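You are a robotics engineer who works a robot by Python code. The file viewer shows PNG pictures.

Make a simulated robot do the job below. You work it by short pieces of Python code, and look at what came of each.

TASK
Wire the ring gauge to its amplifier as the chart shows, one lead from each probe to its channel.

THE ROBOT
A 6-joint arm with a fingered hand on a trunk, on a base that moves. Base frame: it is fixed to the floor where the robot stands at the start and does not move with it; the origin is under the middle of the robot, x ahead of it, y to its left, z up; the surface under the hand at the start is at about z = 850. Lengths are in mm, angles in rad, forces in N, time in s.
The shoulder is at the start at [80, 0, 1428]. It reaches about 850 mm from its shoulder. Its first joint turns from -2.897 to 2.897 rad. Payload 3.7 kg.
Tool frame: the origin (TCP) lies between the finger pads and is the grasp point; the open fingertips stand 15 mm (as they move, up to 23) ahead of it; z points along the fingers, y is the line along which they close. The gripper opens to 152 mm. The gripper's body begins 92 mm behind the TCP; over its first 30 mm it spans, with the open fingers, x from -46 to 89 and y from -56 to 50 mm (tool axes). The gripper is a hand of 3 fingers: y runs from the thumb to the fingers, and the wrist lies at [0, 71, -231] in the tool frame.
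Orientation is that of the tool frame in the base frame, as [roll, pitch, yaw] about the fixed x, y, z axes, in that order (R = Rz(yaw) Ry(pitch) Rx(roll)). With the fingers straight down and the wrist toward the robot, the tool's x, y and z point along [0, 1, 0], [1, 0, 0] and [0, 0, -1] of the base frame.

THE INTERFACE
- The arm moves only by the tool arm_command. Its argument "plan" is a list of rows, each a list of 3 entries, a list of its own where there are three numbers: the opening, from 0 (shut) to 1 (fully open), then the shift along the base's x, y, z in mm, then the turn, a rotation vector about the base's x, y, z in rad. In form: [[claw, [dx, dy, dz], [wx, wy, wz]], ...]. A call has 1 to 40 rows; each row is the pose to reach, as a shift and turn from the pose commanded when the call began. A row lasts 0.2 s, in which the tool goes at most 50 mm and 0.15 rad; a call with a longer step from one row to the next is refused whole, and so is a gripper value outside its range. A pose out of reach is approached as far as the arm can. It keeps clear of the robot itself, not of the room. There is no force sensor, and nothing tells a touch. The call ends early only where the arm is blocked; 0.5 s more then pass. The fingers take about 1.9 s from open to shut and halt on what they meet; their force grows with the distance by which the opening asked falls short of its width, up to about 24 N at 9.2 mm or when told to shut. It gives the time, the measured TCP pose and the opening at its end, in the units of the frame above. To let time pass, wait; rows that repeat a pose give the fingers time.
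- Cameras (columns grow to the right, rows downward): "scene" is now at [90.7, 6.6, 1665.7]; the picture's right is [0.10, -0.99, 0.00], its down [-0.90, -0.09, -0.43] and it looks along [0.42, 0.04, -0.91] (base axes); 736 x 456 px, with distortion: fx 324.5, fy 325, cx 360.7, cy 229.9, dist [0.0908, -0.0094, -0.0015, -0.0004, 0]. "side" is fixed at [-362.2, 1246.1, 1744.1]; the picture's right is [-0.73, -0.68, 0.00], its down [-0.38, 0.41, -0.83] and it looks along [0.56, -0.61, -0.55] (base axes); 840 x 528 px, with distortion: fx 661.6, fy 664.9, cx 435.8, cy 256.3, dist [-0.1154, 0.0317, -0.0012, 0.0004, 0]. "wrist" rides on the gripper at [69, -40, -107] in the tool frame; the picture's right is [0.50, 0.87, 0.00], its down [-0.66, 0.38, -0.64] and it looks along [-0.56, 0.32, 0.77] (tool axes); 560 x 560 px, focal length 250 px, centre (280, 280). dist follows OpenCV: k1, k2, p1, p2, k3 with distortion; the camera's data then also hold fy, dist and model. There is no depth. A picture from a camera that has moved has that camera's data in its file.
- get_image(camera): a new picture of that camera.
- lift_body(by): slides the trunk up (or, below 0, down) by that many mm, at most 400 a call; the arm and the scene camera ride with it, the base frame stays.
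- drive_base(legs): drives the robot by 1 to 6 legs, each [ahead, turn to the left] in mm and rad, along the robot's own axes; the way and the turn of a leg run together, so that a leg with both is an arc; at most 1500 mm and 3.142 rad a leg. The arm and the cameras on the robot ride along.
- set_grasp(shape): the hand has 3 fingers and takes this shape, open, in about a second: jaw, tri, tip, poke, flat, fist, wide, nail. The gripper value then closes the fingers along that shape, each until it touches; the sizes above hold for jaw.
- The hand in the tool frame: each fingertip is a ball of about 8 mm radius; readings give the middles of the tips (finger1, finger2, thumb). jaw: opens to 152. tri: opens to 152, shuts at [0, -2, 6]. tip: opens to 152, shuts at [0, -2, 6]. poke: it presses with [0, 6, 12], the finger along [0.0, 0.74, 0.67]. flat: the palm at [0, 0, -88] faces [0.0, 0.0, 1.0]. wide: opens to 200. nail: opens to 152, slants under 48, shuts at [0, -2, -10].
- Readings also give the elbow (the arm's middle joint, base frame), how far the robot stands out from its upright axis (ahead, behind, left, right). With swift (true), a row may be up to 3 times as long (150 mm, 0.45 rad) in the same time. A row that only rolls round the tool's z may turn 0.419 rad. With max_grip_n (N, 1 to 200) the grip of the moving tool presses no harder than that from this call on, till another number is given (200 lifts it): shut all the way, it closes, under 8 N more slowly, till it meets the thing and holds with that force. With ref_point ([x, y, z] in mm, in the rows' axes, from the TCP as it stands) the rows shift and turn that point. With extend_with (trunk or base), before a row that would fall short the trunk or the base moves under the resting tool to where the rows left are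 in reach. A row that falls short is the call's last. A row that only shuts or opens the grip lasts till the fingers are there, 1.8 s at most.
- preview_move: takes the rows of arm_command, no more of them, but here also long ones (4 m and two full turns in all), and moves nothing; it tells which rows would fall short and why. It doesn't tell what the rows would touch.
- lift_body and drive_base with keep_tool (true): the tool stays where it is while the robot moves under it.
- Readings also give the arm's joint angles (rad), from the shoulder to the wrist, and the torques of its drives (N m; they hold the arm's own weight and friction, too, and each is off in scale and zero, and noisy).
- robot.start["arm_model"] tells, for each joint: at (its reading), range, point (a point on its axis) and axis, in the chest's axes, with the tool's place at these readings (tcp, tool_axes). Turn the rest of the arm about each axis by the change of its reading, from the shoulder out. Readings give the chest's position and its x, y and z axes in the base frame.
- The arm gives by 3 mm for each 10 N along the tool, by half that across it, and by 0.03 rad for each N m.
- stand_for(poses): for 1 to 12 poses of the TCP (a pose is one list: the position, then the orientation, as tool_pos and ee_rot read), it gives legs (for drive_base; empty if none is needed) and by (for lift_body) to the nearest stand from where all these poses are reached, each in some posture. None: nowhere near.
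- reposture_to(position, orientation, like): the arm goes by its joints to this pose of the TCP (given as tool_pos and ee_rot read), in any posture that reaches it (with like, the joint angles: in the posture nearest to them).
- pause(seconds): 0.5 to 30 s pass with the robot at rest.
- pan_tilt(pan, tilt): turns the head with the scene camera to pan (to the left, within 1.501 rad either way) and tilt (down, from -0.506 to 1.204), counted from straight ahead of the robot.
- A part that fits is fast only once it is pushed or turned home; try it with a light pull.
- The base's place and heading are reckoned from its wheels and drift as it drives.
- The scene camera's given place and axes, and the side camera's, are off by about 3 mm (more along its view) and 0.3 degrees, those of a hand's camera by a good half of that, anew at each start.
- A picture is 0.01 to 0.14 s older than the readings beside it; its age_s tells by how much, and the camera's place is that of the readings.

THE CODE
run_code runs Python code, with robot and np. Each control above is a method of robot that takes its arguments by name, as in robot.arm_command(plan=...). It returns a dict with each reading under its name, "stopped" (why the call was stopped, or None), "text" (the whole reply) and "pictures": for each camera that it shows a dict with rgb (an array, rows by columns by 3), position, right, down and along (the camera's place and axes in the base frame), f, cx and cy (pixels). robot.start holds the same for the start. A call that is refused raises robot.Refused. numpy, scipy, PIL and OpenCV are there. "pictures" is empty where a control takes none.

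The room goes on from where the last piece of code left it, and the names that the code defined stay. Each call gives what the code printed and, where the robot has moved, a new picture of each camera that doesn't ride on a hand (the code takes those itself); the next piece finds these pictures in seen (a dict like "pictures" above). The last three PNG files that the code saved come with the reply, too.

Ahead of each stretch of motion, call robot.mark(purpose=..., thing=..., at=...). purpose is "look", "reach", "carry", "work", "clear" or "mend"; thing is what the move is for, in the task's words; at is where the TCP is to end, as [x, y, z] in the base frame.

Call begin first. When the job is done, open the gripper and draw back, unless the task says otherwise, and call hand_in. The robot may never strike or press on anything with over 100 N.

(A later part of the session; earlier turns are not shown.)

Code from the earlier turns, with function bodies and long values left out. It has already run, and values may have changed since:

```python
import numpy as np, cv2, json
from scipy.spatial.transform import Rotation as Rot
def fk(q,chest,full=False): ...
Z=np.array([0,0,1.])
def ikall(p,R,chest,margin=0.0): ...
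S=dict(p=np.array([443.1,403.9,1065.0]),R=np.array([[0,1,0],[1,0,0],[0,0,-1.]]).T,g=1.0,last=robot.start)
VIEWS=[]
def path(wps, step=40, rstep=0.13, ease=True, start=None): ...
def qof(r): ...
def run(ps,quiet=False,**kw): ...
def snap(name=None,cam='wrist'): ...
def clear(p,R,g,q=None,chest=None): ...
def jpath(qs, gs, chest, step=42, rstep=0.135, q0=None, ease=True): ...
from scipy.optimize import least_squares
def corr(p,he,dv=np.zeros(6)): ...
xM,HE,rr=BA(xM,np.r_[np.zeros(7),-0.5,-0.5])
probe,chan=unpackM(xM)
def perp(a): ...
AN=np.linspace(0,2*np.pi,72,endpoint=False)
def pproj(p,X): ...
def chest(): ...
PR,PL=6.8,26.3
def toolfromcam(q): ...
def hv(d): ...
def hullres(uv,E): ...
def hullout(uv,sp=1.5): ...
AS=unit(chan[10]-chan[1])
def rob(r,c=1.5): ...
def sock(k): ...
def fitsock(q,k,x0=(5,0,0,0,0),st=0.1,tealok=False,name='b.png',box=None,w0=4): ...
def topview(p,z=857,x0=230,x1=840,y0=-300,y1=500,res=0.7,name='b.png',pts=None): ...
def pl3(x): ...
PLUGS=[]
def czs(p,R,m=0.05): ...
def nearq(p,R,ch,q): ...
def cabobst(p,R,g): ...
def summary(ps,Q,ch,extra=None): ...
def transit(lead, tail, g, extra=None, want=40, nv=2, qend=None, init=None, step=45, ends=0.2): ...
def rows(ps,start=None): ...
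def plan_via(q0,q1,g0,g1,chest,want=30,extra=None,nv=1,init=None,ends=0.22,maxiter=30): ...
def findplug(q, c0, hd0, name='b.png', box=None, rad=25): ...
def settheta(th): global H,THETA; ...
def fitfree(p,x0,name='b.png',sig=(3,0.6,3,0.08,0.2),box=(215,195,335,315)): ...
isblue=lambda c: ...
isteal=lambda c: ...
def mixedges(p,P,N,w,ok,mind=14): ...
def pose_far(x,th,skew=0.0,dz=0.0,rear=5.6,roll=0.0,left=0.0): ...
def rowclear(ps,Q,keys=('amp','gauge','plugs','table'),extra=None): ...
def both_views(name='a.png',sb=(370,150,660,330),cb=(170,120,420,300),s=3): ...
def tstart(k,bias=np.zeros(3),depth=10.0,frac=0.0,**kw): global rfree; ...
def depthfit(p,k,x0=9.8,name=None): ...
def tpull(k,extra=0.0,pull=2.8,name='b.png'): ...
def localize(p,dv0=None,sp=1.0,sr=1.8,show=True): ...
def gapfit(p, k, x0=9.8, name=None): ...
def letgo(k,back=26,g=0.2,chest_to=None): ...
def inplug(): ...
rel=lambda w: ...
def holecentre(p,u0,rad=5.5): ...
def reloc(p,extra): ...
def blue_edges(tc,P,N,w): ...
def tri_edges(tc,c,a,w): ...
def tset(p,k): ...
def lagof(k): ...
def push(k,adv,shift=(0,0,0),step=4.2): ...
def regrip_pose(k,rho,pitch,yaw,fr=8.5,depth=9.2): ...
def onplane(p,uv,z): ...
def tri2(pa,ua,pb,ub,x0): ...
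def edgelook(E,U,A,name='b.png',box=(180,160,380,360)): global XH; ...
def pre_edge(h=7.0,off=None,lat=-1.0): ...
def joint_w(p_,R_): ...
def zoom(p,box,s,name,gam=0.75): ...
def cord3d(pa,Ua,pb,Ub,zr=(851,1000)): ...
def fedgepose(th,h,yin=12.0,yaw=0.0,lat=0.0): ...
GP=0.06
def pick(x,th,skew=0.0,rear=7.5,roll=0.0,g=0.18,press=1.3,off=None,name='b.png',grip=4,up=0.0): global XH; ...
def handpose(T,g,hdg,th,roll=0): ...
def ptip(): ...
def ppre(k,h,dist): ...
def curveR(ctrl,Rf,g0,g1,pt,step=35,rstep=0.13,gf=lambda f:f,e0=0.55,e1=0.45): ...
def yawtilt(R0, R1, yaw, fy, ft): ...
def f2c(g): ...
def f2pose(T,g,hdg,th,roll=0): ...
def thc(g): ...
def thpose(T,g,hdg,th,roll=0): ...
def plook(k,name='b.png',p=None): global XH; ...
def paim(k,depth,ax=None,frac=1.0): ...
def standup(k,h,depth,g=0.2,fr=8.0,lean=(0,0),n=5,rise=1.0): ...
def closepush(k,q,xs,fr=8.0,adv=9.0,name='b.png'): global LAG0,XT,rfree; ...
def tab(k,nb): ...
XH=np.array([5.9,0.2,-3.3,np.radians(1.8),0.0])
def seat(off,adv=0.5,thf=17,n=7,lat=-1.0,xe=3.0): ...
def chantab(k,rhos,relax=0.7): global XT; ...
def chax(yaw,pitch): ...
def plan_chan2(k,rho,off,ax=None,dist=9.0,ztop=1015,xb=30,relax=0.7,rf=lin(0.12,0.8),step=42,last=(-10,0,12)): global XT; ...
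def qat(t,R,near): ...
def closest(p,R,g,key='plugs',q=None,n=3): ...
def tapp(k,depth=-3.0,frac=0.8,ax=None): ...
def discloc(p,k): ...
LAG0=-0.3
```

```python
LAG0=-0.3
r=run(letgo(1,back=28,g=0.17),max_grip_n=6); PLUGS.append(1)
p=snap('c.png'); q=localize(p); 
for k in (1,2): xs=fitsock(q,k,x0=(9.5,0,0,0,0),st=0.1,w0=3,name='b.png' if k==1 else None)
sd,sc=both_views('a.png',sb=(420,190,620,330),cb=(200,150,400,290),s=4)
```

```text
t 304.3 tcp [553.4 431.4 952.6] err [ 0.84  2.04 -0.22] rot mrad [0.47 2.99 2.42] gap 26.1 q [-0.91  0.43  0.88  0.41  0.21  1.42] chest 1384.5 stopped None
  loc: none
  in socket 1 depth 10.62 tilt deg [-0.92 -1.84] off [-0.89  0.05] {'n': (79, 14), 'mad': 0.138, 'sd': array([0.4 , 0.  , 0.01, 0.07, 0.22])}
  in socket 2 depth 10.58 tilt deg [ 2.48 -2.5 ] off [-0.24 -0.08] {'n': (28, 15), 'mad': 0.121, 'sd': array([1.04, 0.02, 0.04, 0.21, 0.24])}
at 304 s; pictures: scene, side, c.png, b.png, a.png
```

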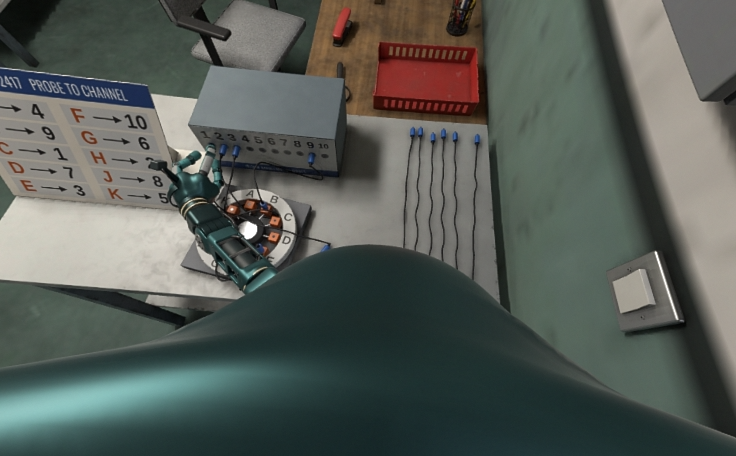

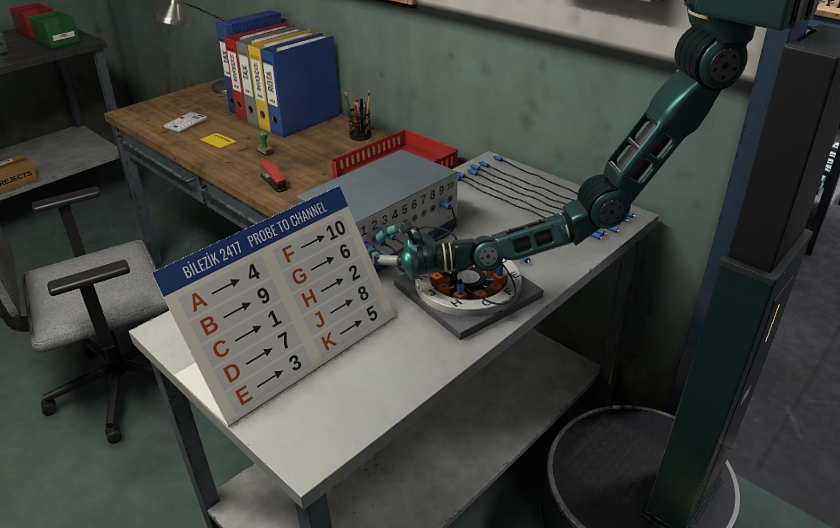

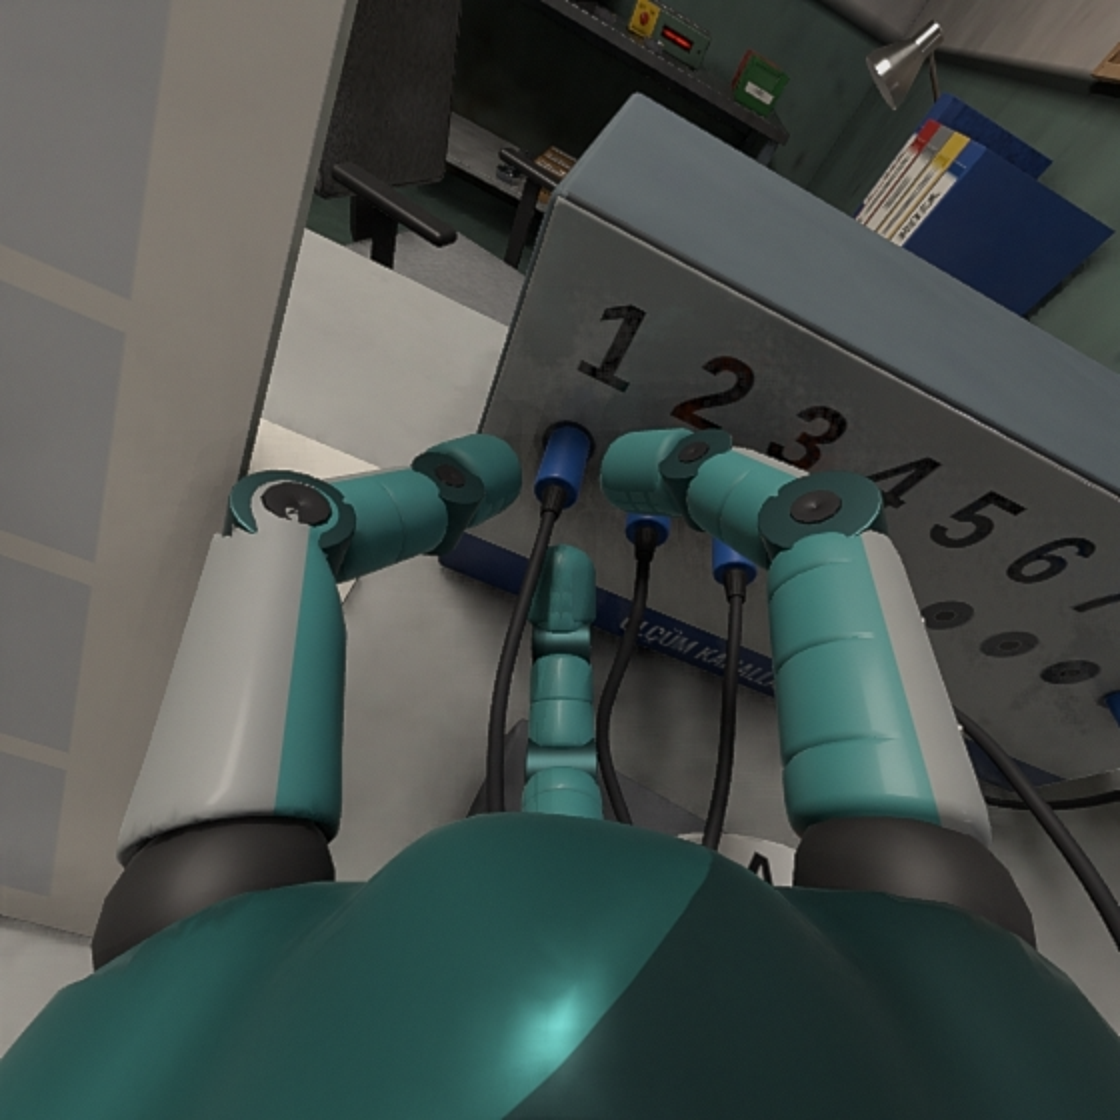

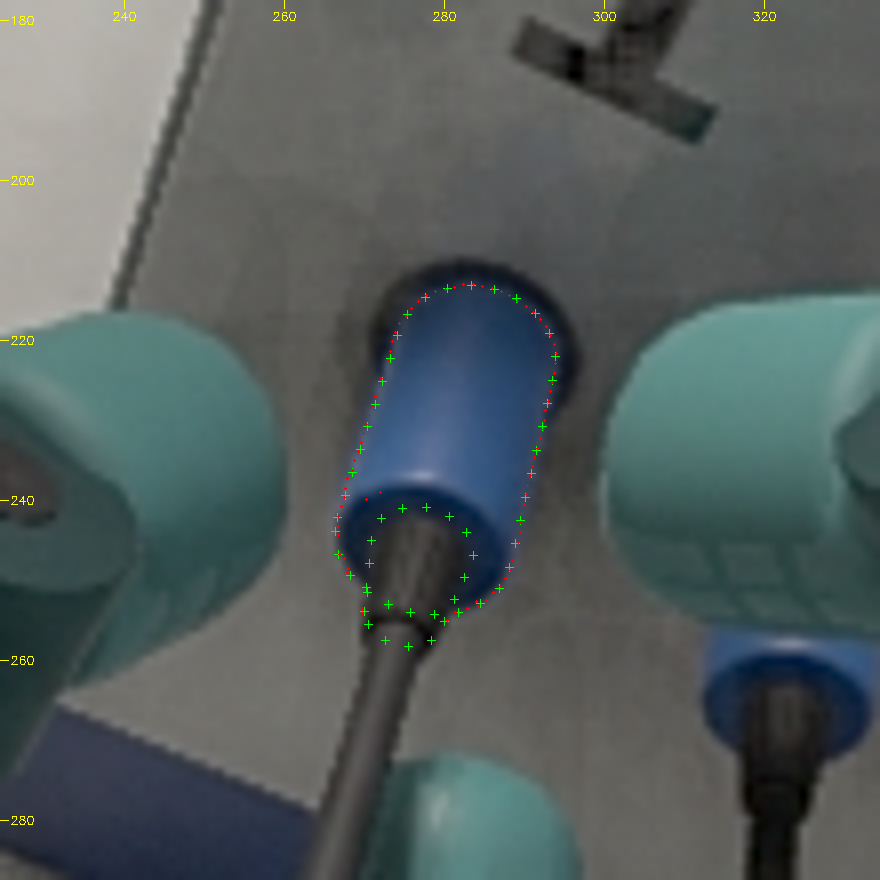

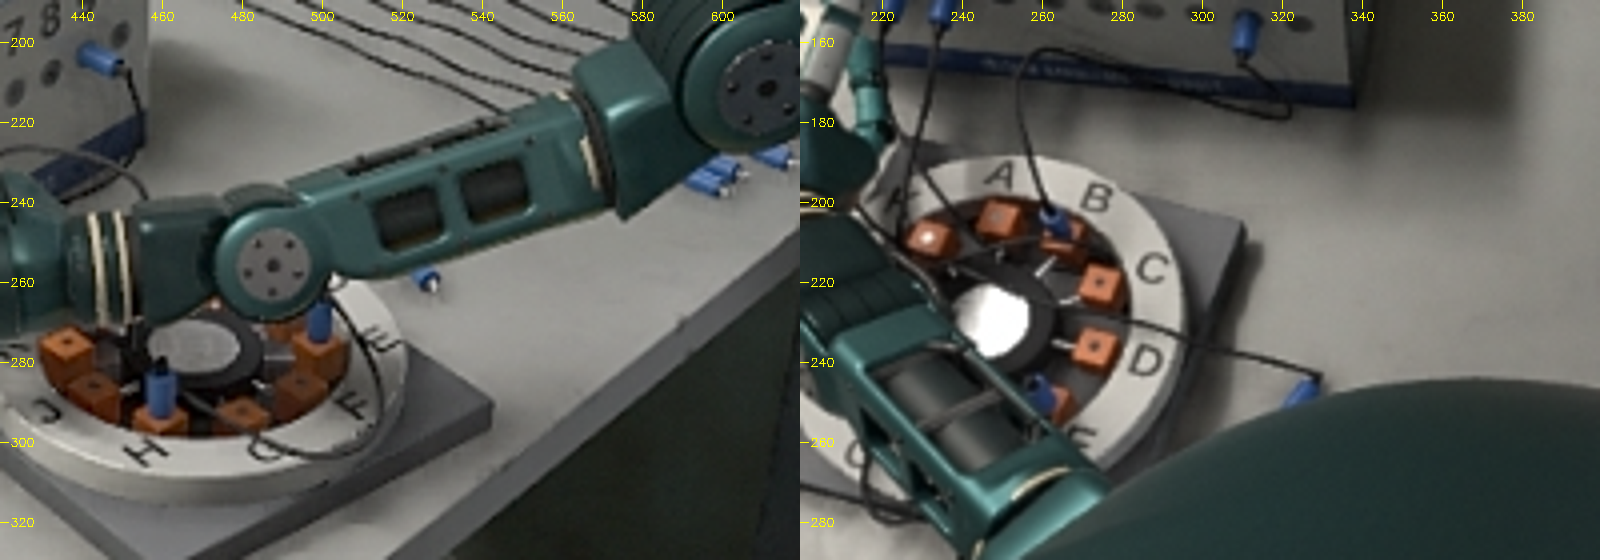

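```python
im=topview(sc,z=857,x0=290,x1=480,y0=20,y1=260,res=0.3,name='a.png')
a_=onplane(sc,np.array([329.7,243.3]),857); b_=onplane(sc,np.array([324.5,247.6]),857); print(a_,b_,np.degrees(np.arctan2(*(b_-a_)[[1,0]])))
for hd in (140,160,180,195,210,225,240,255):
    for th in (35,50):
        pg,Rg=pose_far(np.array([345,92,np.radians(hd)]),th,0,0,10.5); cz=czs(pg,Rg,0.03)
        print(hd,th,cz,[np.round(q,2) for q in ikall(pg,Rg,np.array([0,0,1440]))],{k:round(v) for k,v in clear(pg,Rg,0.2).items() if v<40 and k!='table'})
```

```text
[395.64 110.92 857.  ] [382.66 122.29 857.  ] 138.78070408438023
140 35 (1440, 1450) [array([-0.07,  0.56,  0.6 , -0.1 , -1.94, -1.62])] {}
140 50 (1470, 1470) [] {}
160 35 (1420, 1430) [] {}
160 50 (1450, 1470) [] {}
180 35 (1400, 1420) [] {}
180 50 (1430, 1470) [array([-0.38,  0.38,  1.07, -0.47, -1.91, -1.98])] {}
195 35 (1390, 1430) [] {'gauge': 33}
195 50 (1410, 1470) [array([-0.46,  0.36,  1.11, -0.54, -1.84, -2.15])] {'gauge': 38}
210 35 (1380, 1440) [array([-0.54,  0.65,  0.42, -0.58, -1.63, -2.24]), array([-0.54,  0.81,  0.05, -0.58, -1.45, -2.12])] {'gauge': 20}
210 50 (1380, 1470) [array([-0.55,  0.31,  1.18, -0.6 , -1.76, -2.32])] {'gauge': 32}
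225 35 (1360, 1460) [array([-0.64,  0.5 ,  0.7 , -0.66, -1.66, -2.44])] {'gauge': 7}
225 50 (1350, 1470) [array([-0.62,  0.25,  1.27, -0.63, -1.68, -2.49])] {'gauge': 29}
240 35 (1330, 1470) [array([-0.74,  0.38,  0.92, -0.73, -1.62, -2.62])] {'gauge': 3}
240 50 (1320, 1470) [array([-0.69,  0.17,  1.38, -0.65, -1.59, -2.66])] {'gauge': 30}
255 35 (1380, 1470) [array([-0.83,  0.26,  1.11, -0.77, -1.56, -2.79])] {'gauge': 7, 'plugs': 23}
255 50 (1390, 1470) [array([-0.76,  0.09,  1.49, -0.65, -1.49, -2.84])] {'gauge': 34}
at 304 s; pictures: a.png
```

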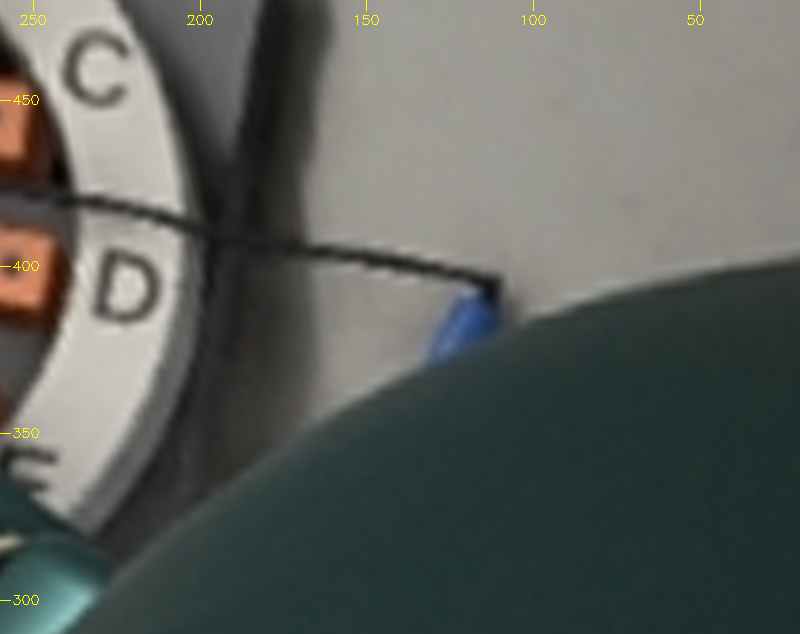

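```python
Jn=np.array([394,111,0.])
def sweep2(J,plan,side=-1):
    out=[]
    for ph,rho,dJ,g,hd,th,roll,z in plan:
        T=J+np.r_[dJ,0]+rho*hv(ph)+17.0*hv(ph+90*side)+Z*z; p_,R_,g_=(f2pose if side<0 else thpose)(T,g,hd,th,roll); out.append((p_,R_,g_))
        print(T.round(),'other',(p_+R_@(thc(g) if side<0 else f2c(g))).round(),{k:round(float(v),1) for k,v in clear(p_,R_,g).items() if v<25},czs(p_,R_,0.03),np.round(ikall(p_,R_,chest()),2)[:1])
    return out
sw=sweep2(Jn,[(135,29,(0,0),0.24,238,62,10,892),(138,29,(0,0),0.24,238,62,10,865),(165,28,(0,-3),0.24,238,58,8,863),(195,27,(0,-9),0.24,238,52,5,863),(222,24,(1,-16),0.23,238,46,2,863),(243,20,(3,-22),0.21,238,40,0,863)])
```

```text
[386. 144. 892.] other [427. 118. 901.] {'gauge': 18.0} (1290, 1470) [[-0.72  0.22  1.69 -0.76 -1.69 -2.72]]
[384. 143. 865.] other [425. 117. 874.] {'table': 4.2, 'gauge': 0.5} (1260, 1470) [[-0.72  0.2   1.61 -0.75 -1.62 -2.65]]
[371. 132. 863.] other [413. 106. 870.] {'table': 2.2, 'gauge': 12.0} (1280, 1470) [[-0.71  0.2   1.59 -0.74 -1.67 -2.69]]
[364. 111. 863.] other [406.  85. 867.] {'table': 2.2} (1310, 1470) [[-0.67  0.22  1.54 -0.73 -1.71 -2.76]]
[366.  92. 863.] other [407.  66. 865.] {'table': 2.2} (1330, 1470) [[-0.62  0.27  1.44 -0.72 -1.73 -2.83]]
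[373.  79. 863.] other [412.  55. 863.] {'table': 2.2} (1350, 1470) [[-0.59  0.33  1.29 -0.74 -1.73 -2.87]]
at 304 s; pictures: none, as the robot has not moved
```

```python
off=np.array([0.0,1.5,-0.8])
q_=qof(S['last']); ch=chest()
qu=q_.copy(); pu,Ru=S['p']+[-8,-4,36],Rot.from_rotvec(-AS*np.radians(2)).as_matrix()@S['R']; print([np.round(x,2) for x in ikall(pu,Ru,ch)])
ps=transit([(pu,Ru)],[(sw[0][0]-off+Z*25,sw[0][1]),(sw[0][0]-off,sw[0][1])],0.24,extra=cabobst,want=35,nv=2,qend=[-0.72,0.22,1.69,-0.76,-1.69,-2.72])
```

```text
[array([-0.92,  0.35,  1.19, -1.07, -0.11,  2.9 ]), array([-0.92,  0.35,  1.19,  2.08,  0.11, -0.24])]
rows 51 min clearance {'table': (32, 50), 'amp': (24, 10), 'gauge': (20, 50), 'chart': (-3, 3), 'plugs': (7, 0), 'cab': (-18, 0)}
  path (550, 434, 953) (539, 447, 956) (531, 453, 959) (532, 447, 967) (550, 414, 998) (563, 386, 1032) (567, 368, 1062) (567, 360, 1088) (565, 359, 1110) (563, 365, 1126) (560, 376, 1136) (557, 390, 1138) (553, 405, 1133) (545, 420, 1123) (534, 433, 1109) (519, 444, 1093) (505, 447, 1078) (497, 432, 1062) (493, 401, 1047) (487, 356, 1031) (478, 303, 1017) (463, 249, 1002) (442, 198, 987) (419, 154, 972) (401, 128, 950) (399, 121, 908)
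  q range [-1.06  0.22  0.9  -1.06 -1.88 -2.78] [-0.64  0.58  1.89  0.32  0.2   2.87]
   every row is in reach
at 304 s; pictures: scene, side
```

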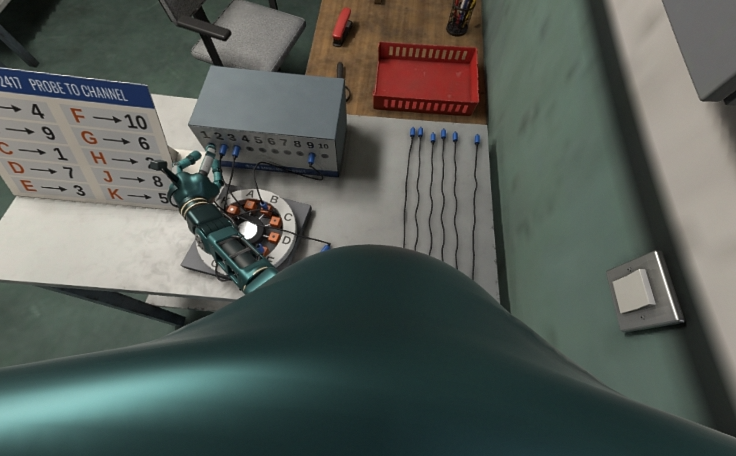

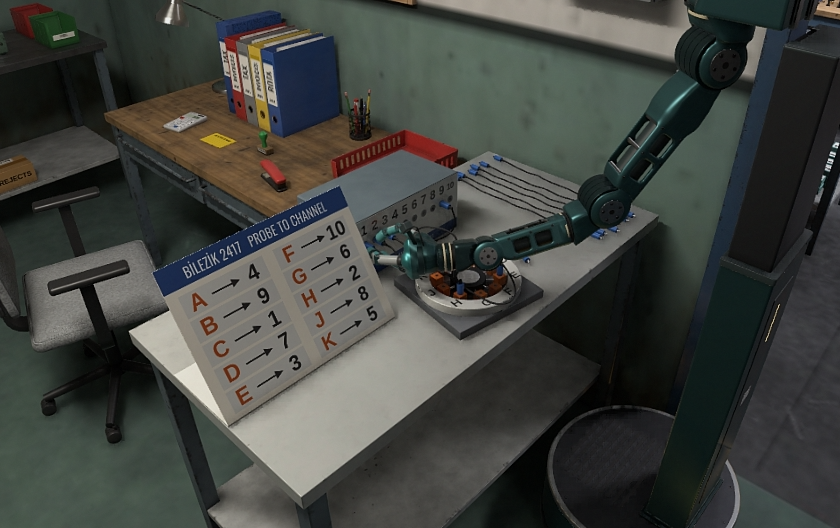

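```python
def transitq(ql,tail,g,qend,extra=cabobst,want=35,nv=2,init=None,step=45,ends=0.2,rstep=0.145):
    ch=chest(); q=ql[-1] if ql else qof(S['last']); qt=[]; qq=np.array(qend)
    for p,R in tail[::-1]: qq=nearq(p,R,ch,qq); qt.insert(0,qq)
    v=plan_via(np.array(q),qt[0],S['g'],g,ch,want=want,nv=nv,extra=extra,init=init,ends=ends) if nv else []
    qs=list(ql)+v+qt; gs=[S['g']]*len(ql)+[g]*(len(v)+len(qt))
    ps,Q=jpath(qs,gs,ch,step=step,rstep=rstep); ps[-1]=(tail[-1][0],tail[-1][1],g); summary(ps,Q,ch,extra)
    print('  ',robot.preview_move(plan=rows(ps[:40]))['text'].split('\n')[0]); return ps,Q
S['p']=np.array(S['last']['tool_pos'])+[0,0,0.3]; off=np.array([0.0,-0.5,-0.8])
q1_=np.array([-0.895,0.33,1.17,0.33,-0.06,1.45]); print(fk(q1_,ch)[0],fk(q_,ch)[0],S['p'])
ps,Q=transitq([q1_],[(sw[0][0]-off+Z*25,sw[0][1]),(sw[0][0]-off,sw[0][1])],0.24,[-0.72,0.22,1.69,-0.76,-1.69,-2.72]); rowclear(ps[:8],Q[:8],('chart','plugs','amp')); print(Q[:6].round(2))
```

```text
[537.29 430.14 971.88] [553.66 430.05 952.72] [553.4 431.4 952.9]
rows 37 min clearance {'table': (32, 36), 'amp': (31, 0), 'gauge': (18, 36), 'chart': (11, 0), 'plugs': (9, 0), 'cab': (-23, 0)}
  path (547, 431, 958) (534, 426, 988) (534, 411, 1012) (535, 395, 1031) (533, 381, 1045) (530, 367, 1053) (523, 353, 1056) (514, 337, 1052) (502, 319, 1044) (492, 298, 1035) (486, 269, 1029) (479, 233, 1024) (467, 197, 1021) (448, 170, 1015) (428, 155, 1005) (412, 146, 991) (402, 137, 975) (397, 127, 953) (399, 123, 908)
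  q range [-0.9   0.19  0.99 -0.8  -1.95 -2.77] [-0.62  0.39  2.15  0.38  0.12  1.45]
   every row is in reach
   chart [10, 17, 24, 33, 43, 53, 63, 74]
   plugs [8, 17, 25, 33, 43, 55, 64, 70]
   amp [30, 39, 42, 44, 47, 45, 44, 46]
[[-0.9   0.39  0.99  0.38  0.12  1.44]
 [-0.89  0.33  1.18  0.33 -0.07  1.45]
 [-0.88  0.3   1.31  0.27 -0.26  1.41]
 [-0.87  0.28  1.41  0.22 -0.41  1.33]
 [-0.85  0.27  1.48  0.18 -0.54  1.24]
 [-0.84  0.26  1.55  0.14 -0.66  1.14]]
at 304 s; pictures: scene, side
```

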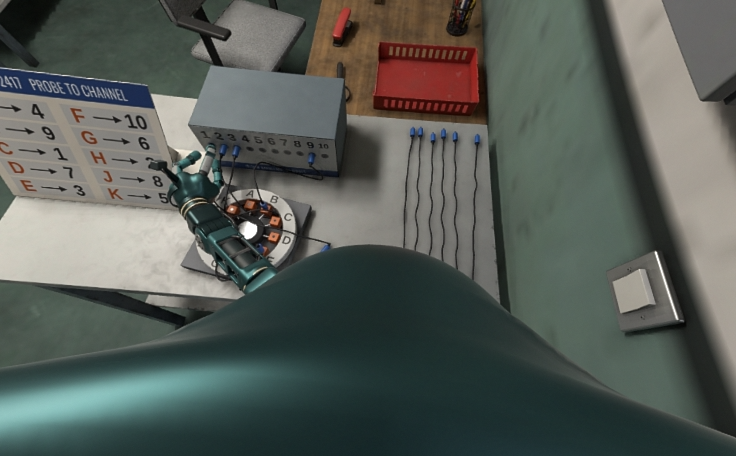

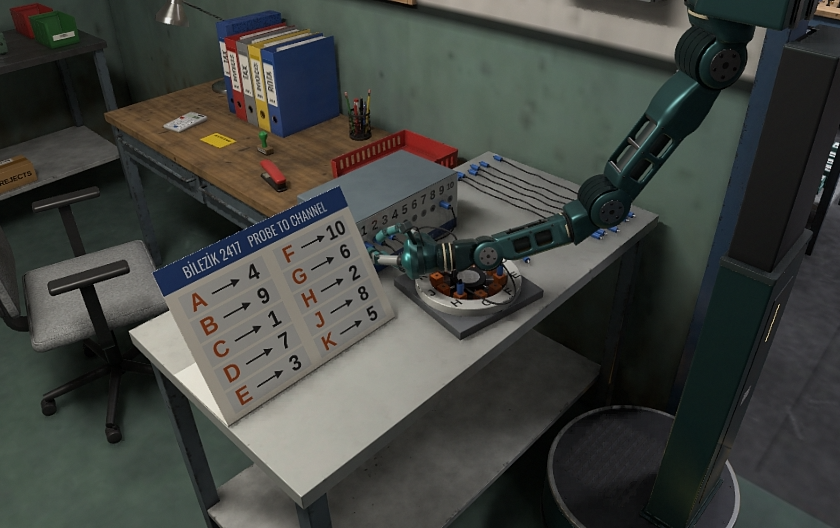

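```python
for i,dy in enumerate((-2.5,-4,-3,-1.5)): ps[i]=(ps[i][0]+[0,dy,0],ps[i][1],ps[i][2])
robot.mark(purpose='reach',thing='free plug of lead C-1',at=sw[-1][0].tolist())
r=run(ps)
p=snap('c.png'); q=localize(p); tp,tR=toolfromcam(q); print(tp-S['p'])
xn=findplug(q,np.array([377,121.]),np.radians(147),rad=14)
```

```text
t 312.3 tcp [399.4 122.2 909.1] err [ 0.22 -1.1   0.99] rot mrad [1.13 4.27 3.8 ] gap 37.1 q [-0.71  0.22  1.7  -0.76 -1.69 -2.72] chest 1384.5 stopped None
  loc: none
[-0.24 -1.1   1.65]
  plug [375.65 117.4 ] hd 152.3 (75, 18) 0.177 | free fit [374.12 117.69 853.93] [152.63  -3.64] sd z 1.1
at 312 s; pictures: scene, side, c.png, b.png
```

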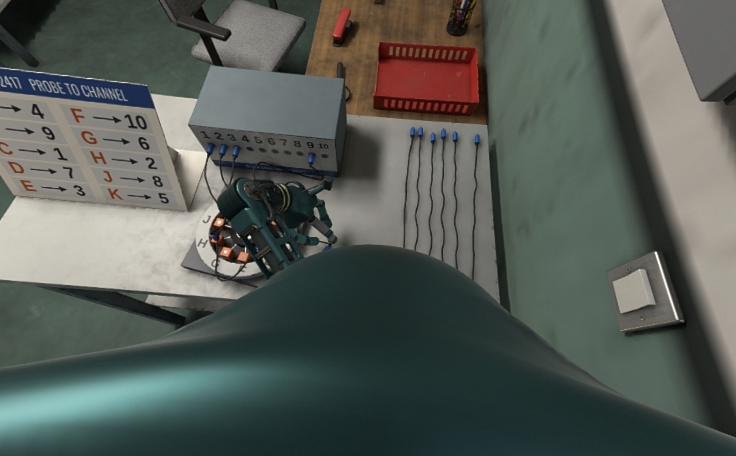

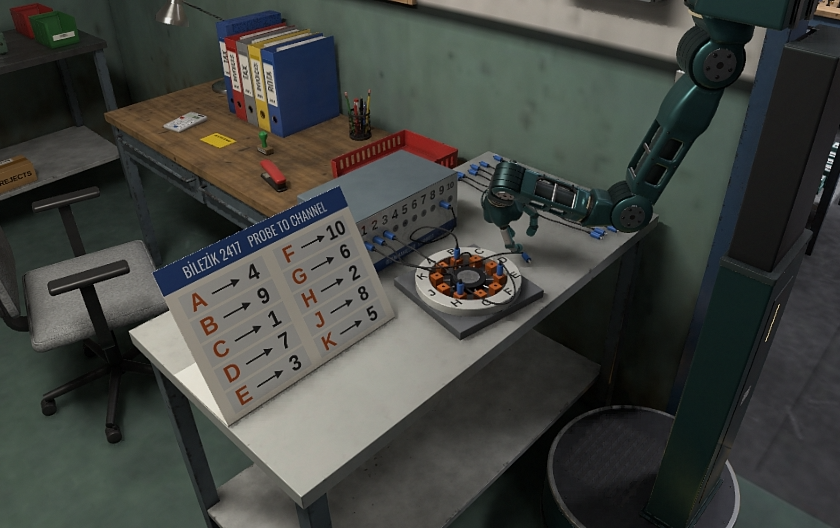

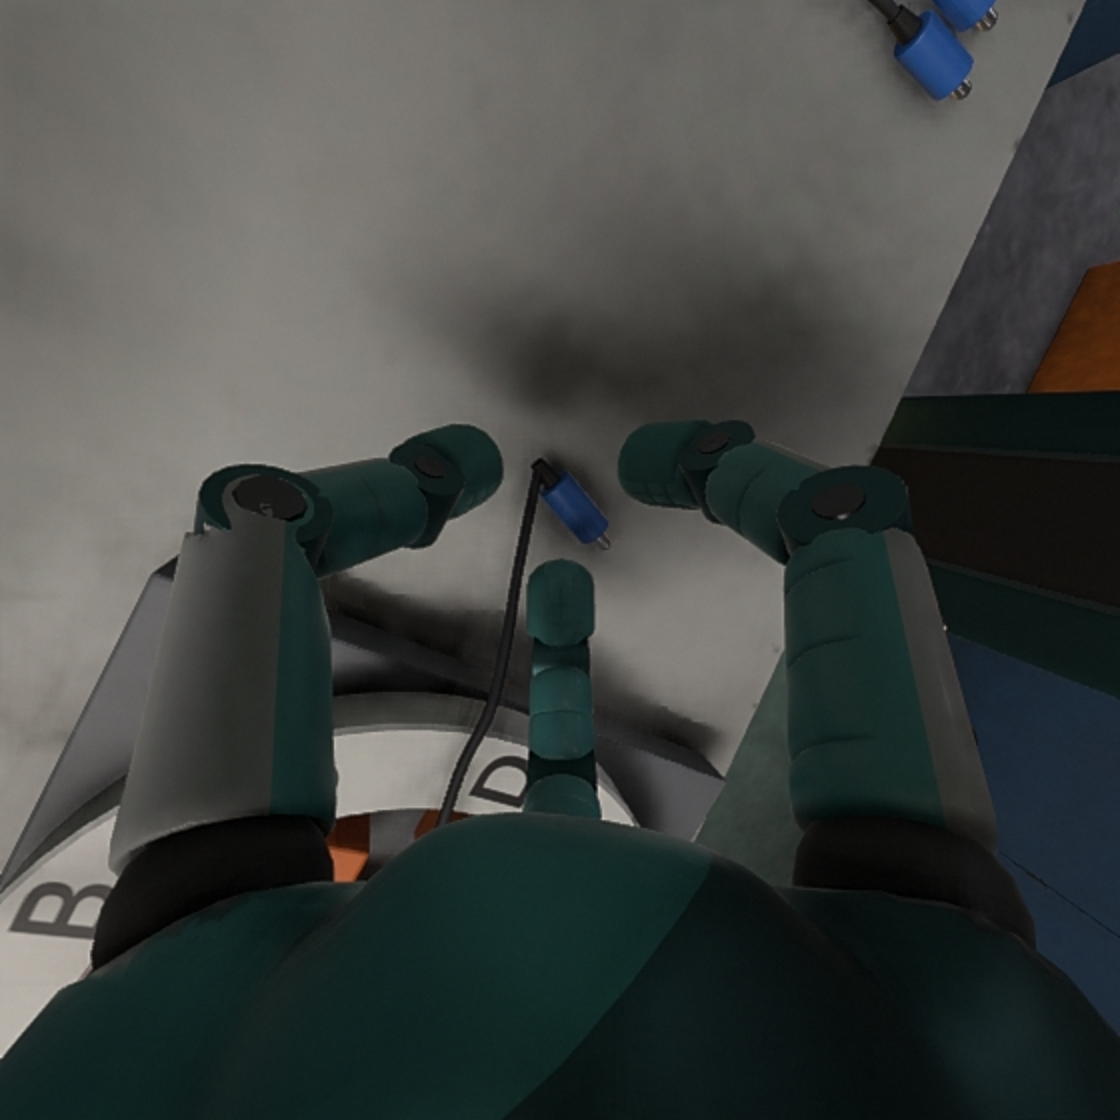

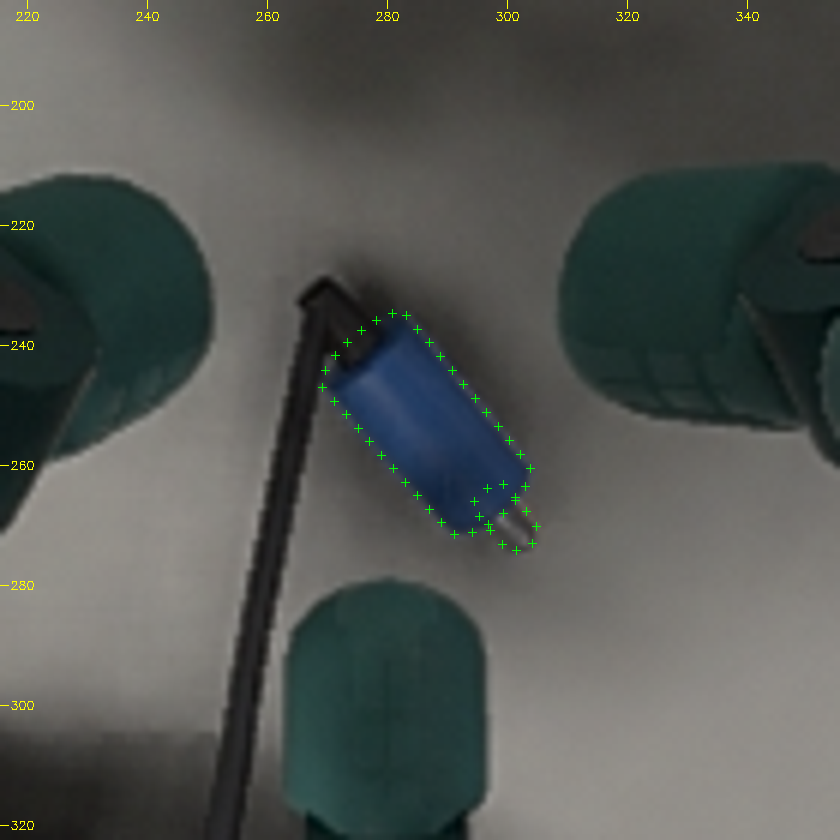

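```python
off=np.array([0,-1.1,1.2]); Jn=np.array([393,108,0.])
sw=sweep2(Jn,[(143,30,(0,0),0.24,238,61,10,876),(146,29,(0,0),0.24,238,60,10,864),(170,28,(0,-3),0.24,238,57,8,862.7),(197,27,(0,-8),0.24,238,51,5,862.7),(222,25,(1,-14),0.23,238,45,2,862.7),(243,22,(3,-20),0.22,238,40,0,862.7),(252,20,(4,-22),0.21,238,38,0,862.7)])
robot.mark(purpose='reach',thing='free plug of lead C-1',at=sw[-1][0].tolist())
r=run([(p_-off,R_,g_) for p_,R_,g_ in sw])
p=snap('c.png'); q=corr(p,HE); tp,tR=toolfromcam(q); print(tp-S['p'])
xn=findplug(q,np.array([388,70.]),np.radians(235),rad=16)
```

```text
[379. 140. 876.] other [421. 114. 885.] {'table': 15.2, 'gauge': 7.8} (1280, 1470) [[-0.72  0.2   1.65 -0.76 -1.66 -2.68]]
[378. 138. 864.] other [420. 112. 873.] {'table': 3.2, 'gauge': 4.9} (1270, 1470) [[-0.72  0.2   1.6  -0.77 -1.64 -2.66]]
[368. 127. 863.] other [410. 100. 870.] {'table': 1.9, 'gauge': 17.1} (1280, 1470) [[-0.7   0.2   1.6  -0.75 -1.67 -2.69]]
[362. 108. 863.] other [404.  82. 867.] {'table': 1.9} (1310, 1470) [[-0.67  0.22  1.53 -0.74 -1.71 -2.76]]
[364.  90. 863.] other [405.  64. 864.] {'table': 1.9} (1340, 1470) [[-0.62  0.27  1.43 -0.73 -1.73 -2.83]]
[371.  76. 863.] other [411.  51. 863.] {'table': 1.9} (1350, 1470) [[-0.58  0.32  1.3  -0.74 -1.73 -2.88]]
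[375.  72. 863.] other [414.  48. 863.] {'table': 1.9} (1350, 1470) [[-0.58  0.35  1.24 -0.75 -1.72 -2.88]]
t 314.2 tcp [392.8  57.  874.4] err [ 0.94 -0.62 -0.6 ] rot mrad [ 0.6   2.58 -0.25] gap 31.0 q [-0.58  0.35  1.23 -0.75 -1.71 -2.87] chest 1384.5 stopped None
[ 0.36  0.21 -0.52]
  plug [390.05  60.16] hd 215.0 (80, 18) 0.241 | free fit [392.59  60.58 859.88] [213.52  -2.53] sd z 0.6
at 314 s; pictures: scene, side, c.png, b.png
```

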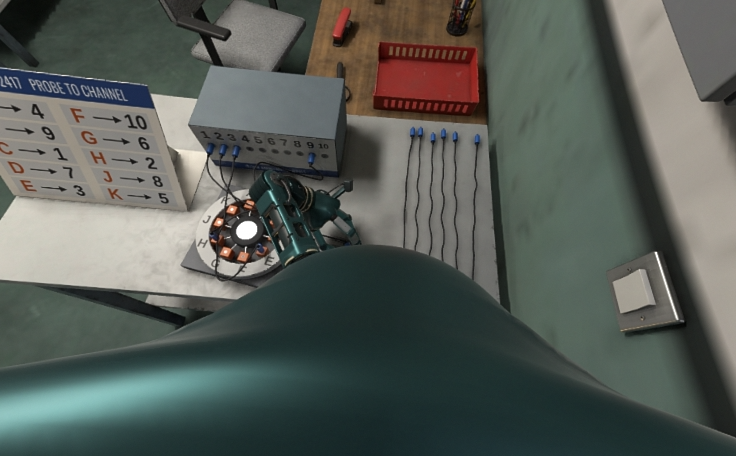

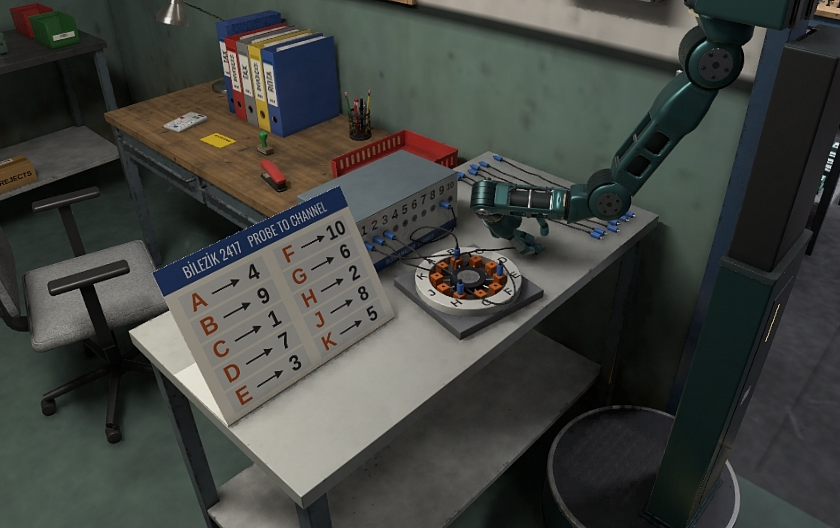

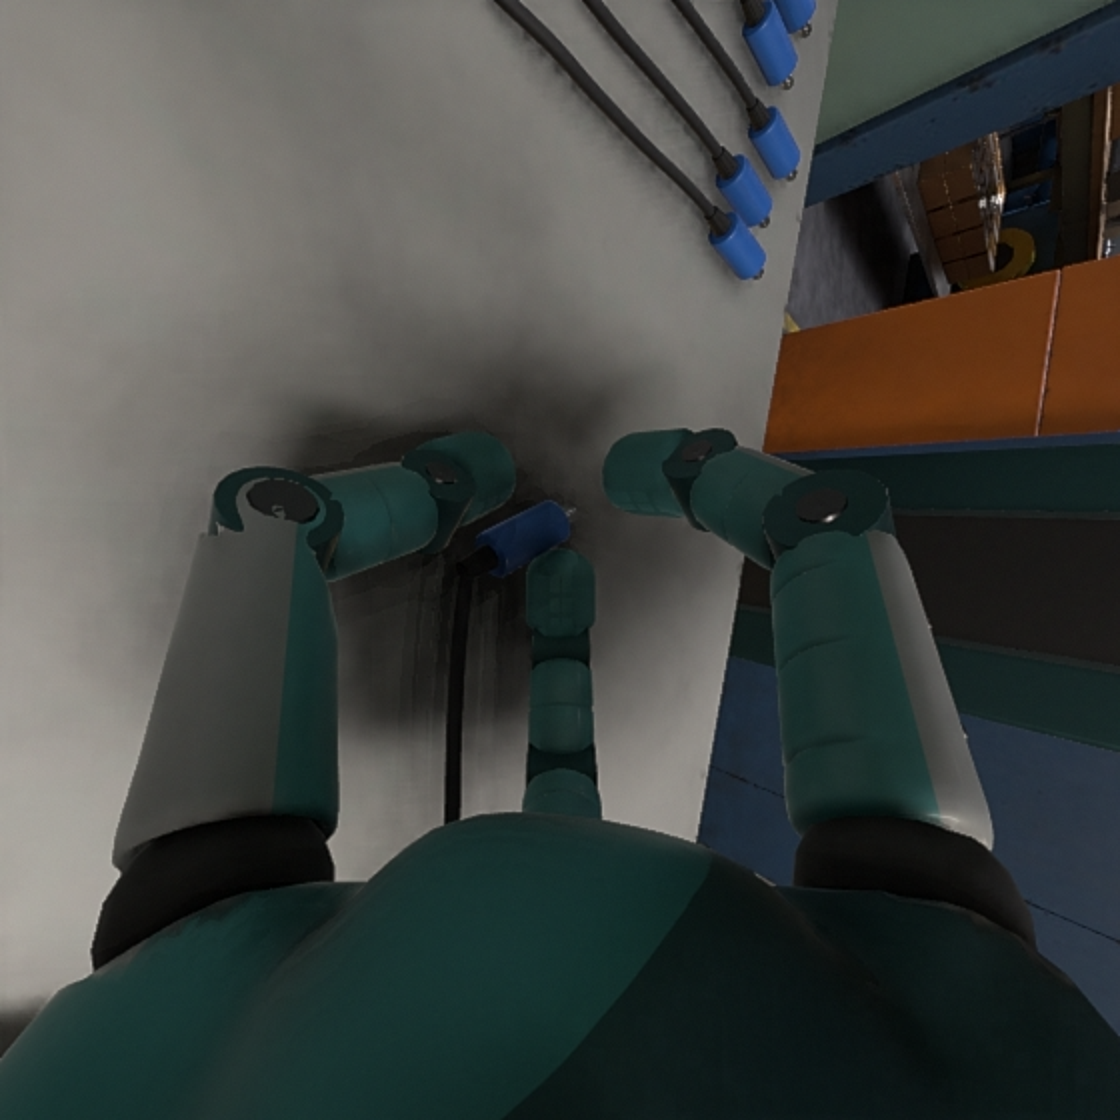

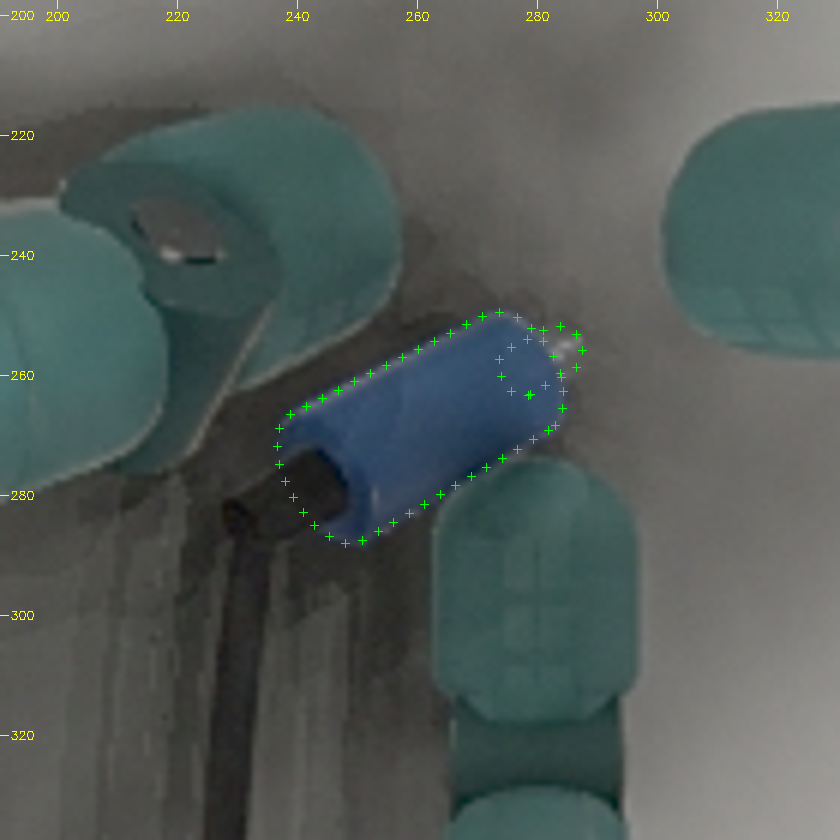

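```python
for hd,sk in ((214.5,4),(214.5,8),(214.5,12),(225,6),(232,4)):
    for th in (35,38):
        pg,Rg=pose_far(np.r_[xn[:2],np.radians(hd)],th,sk,0,11.5); print(hd,sk,th,czs(pg,Rg,0.01),np.round(ikall(pg,Rg,chest()),2),{k:round(v) for k,v in clear(pg,Rg,0.2).items() if v<40 and k!='table'})
```

```text
214.5 4 35 (1320, 1430) [[-0.49  0.54  0.87 -0.7  -1.78 -2.6 ]] {}
214.5 4 38 (1320, 1440) [[-0.48  0.49  0.99 -0.69 -1.8  -2.61]] {}
214.5 8 35 (1320, 1430) [[-0.51  0.51  0.92 -0.72 -1.77 -2.65]] {}
214.5 8 38 (1320, 1450) [[-0.5   0.46  1.04 -0.71 -1.78 -2.66]] {}
214.5 12 35 (1310, 1440) [[-0.53  0.48  0.98 -0.73 -1.76 -2.7 ]] {'gauge': 38}
214.5 12 38 (1310, 1460) [[-0.53  0.43  1.08 -0.72 -1.76 -2.71]] {}
225 6 35 (1310, 1450) [[-0.56  0.44  1.04 -0.75 -1.74 -2.76]] {'gauge': 34}
225 6 38 (1310, 1470) [[-0.55  0.4   1.13 -0.73 -1.74 -2.77]] {'gauge': 37}
232 4 35 (1330, 1460) [[-0.59  0.4   1.1  -0.76 -1.72 -2.82]] {'gauge': 30}
232 4 38 (1330, 1470) [[-0.58  0.37  1.19 -0.75 -1.72 -2.83]] {'gauge': 34}
at 314 s; pictures: none, as the robot has not moved
```

```python
def pinch(x,th,skew,rear,off,grip=9,g=0.2,up=12,press=1.3):
    global XH
    settheta(th); pg,Rg=pose_far(x,th,skew,0,rear); pc=pg-off; pl_=pc-Z*press
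    robot.mark(purpose='reach',thing='plug of the lead',at=pg.tolist())
    ps=path([(pc+Z*1.0,Rg,g)],step=10,rstep=0.11,ease=False)+[(pl_,Rg,0.13),(pl_,Rg,GP),(pl_,Rg,GP),(pl_+Z*3,Rg,GP),(pl_+Z*7,Rg,GP),(pl_+Z*up,Rg,GP)]
    r=run(ps,max_grip_n=grip); print(r['fingertips'])
    p=snap('c.png'); XH=fitfree(p,np.array([PL/2-rear+1.5,0,-2.7,-np.radians(skew)*0.4,0]),sig=(3,0.4,1.0,0.1,0.08)); print('  along, up',np.round(inplug(),1))
x=np.r_[xn[:2]+[0.6,0.1],np.radians(214.5)]
pinch(x,35,6,11.5,np.array([0.6,-0.2,-0.5]))
```

```text
t 317.1 tcp [391.9  59.7 880.4] err [ 1.52 -0.82 -1.25] rot mrad [5.82 2.05 4.59] gap 18.6 q [-0.49  0.51  0.96 -0.71 -1.81 -2.66] chest 1384.5 stopped None
[[9.4, 5.6, 3.6], [-12.8, 7.6, 5.8], [-0.3, -15.9, 4.9]]
  plug [ 3.9   0.11 -3.74] [-1.78 -0.95] (54, 37) 0.157 | at tip plane: t -13.9 s 0.3 from rear 6.7 tilt to z 34.1
  along, up [4.  3.7]
at 317 s; pictures: scene, side, c.png, b.png
```

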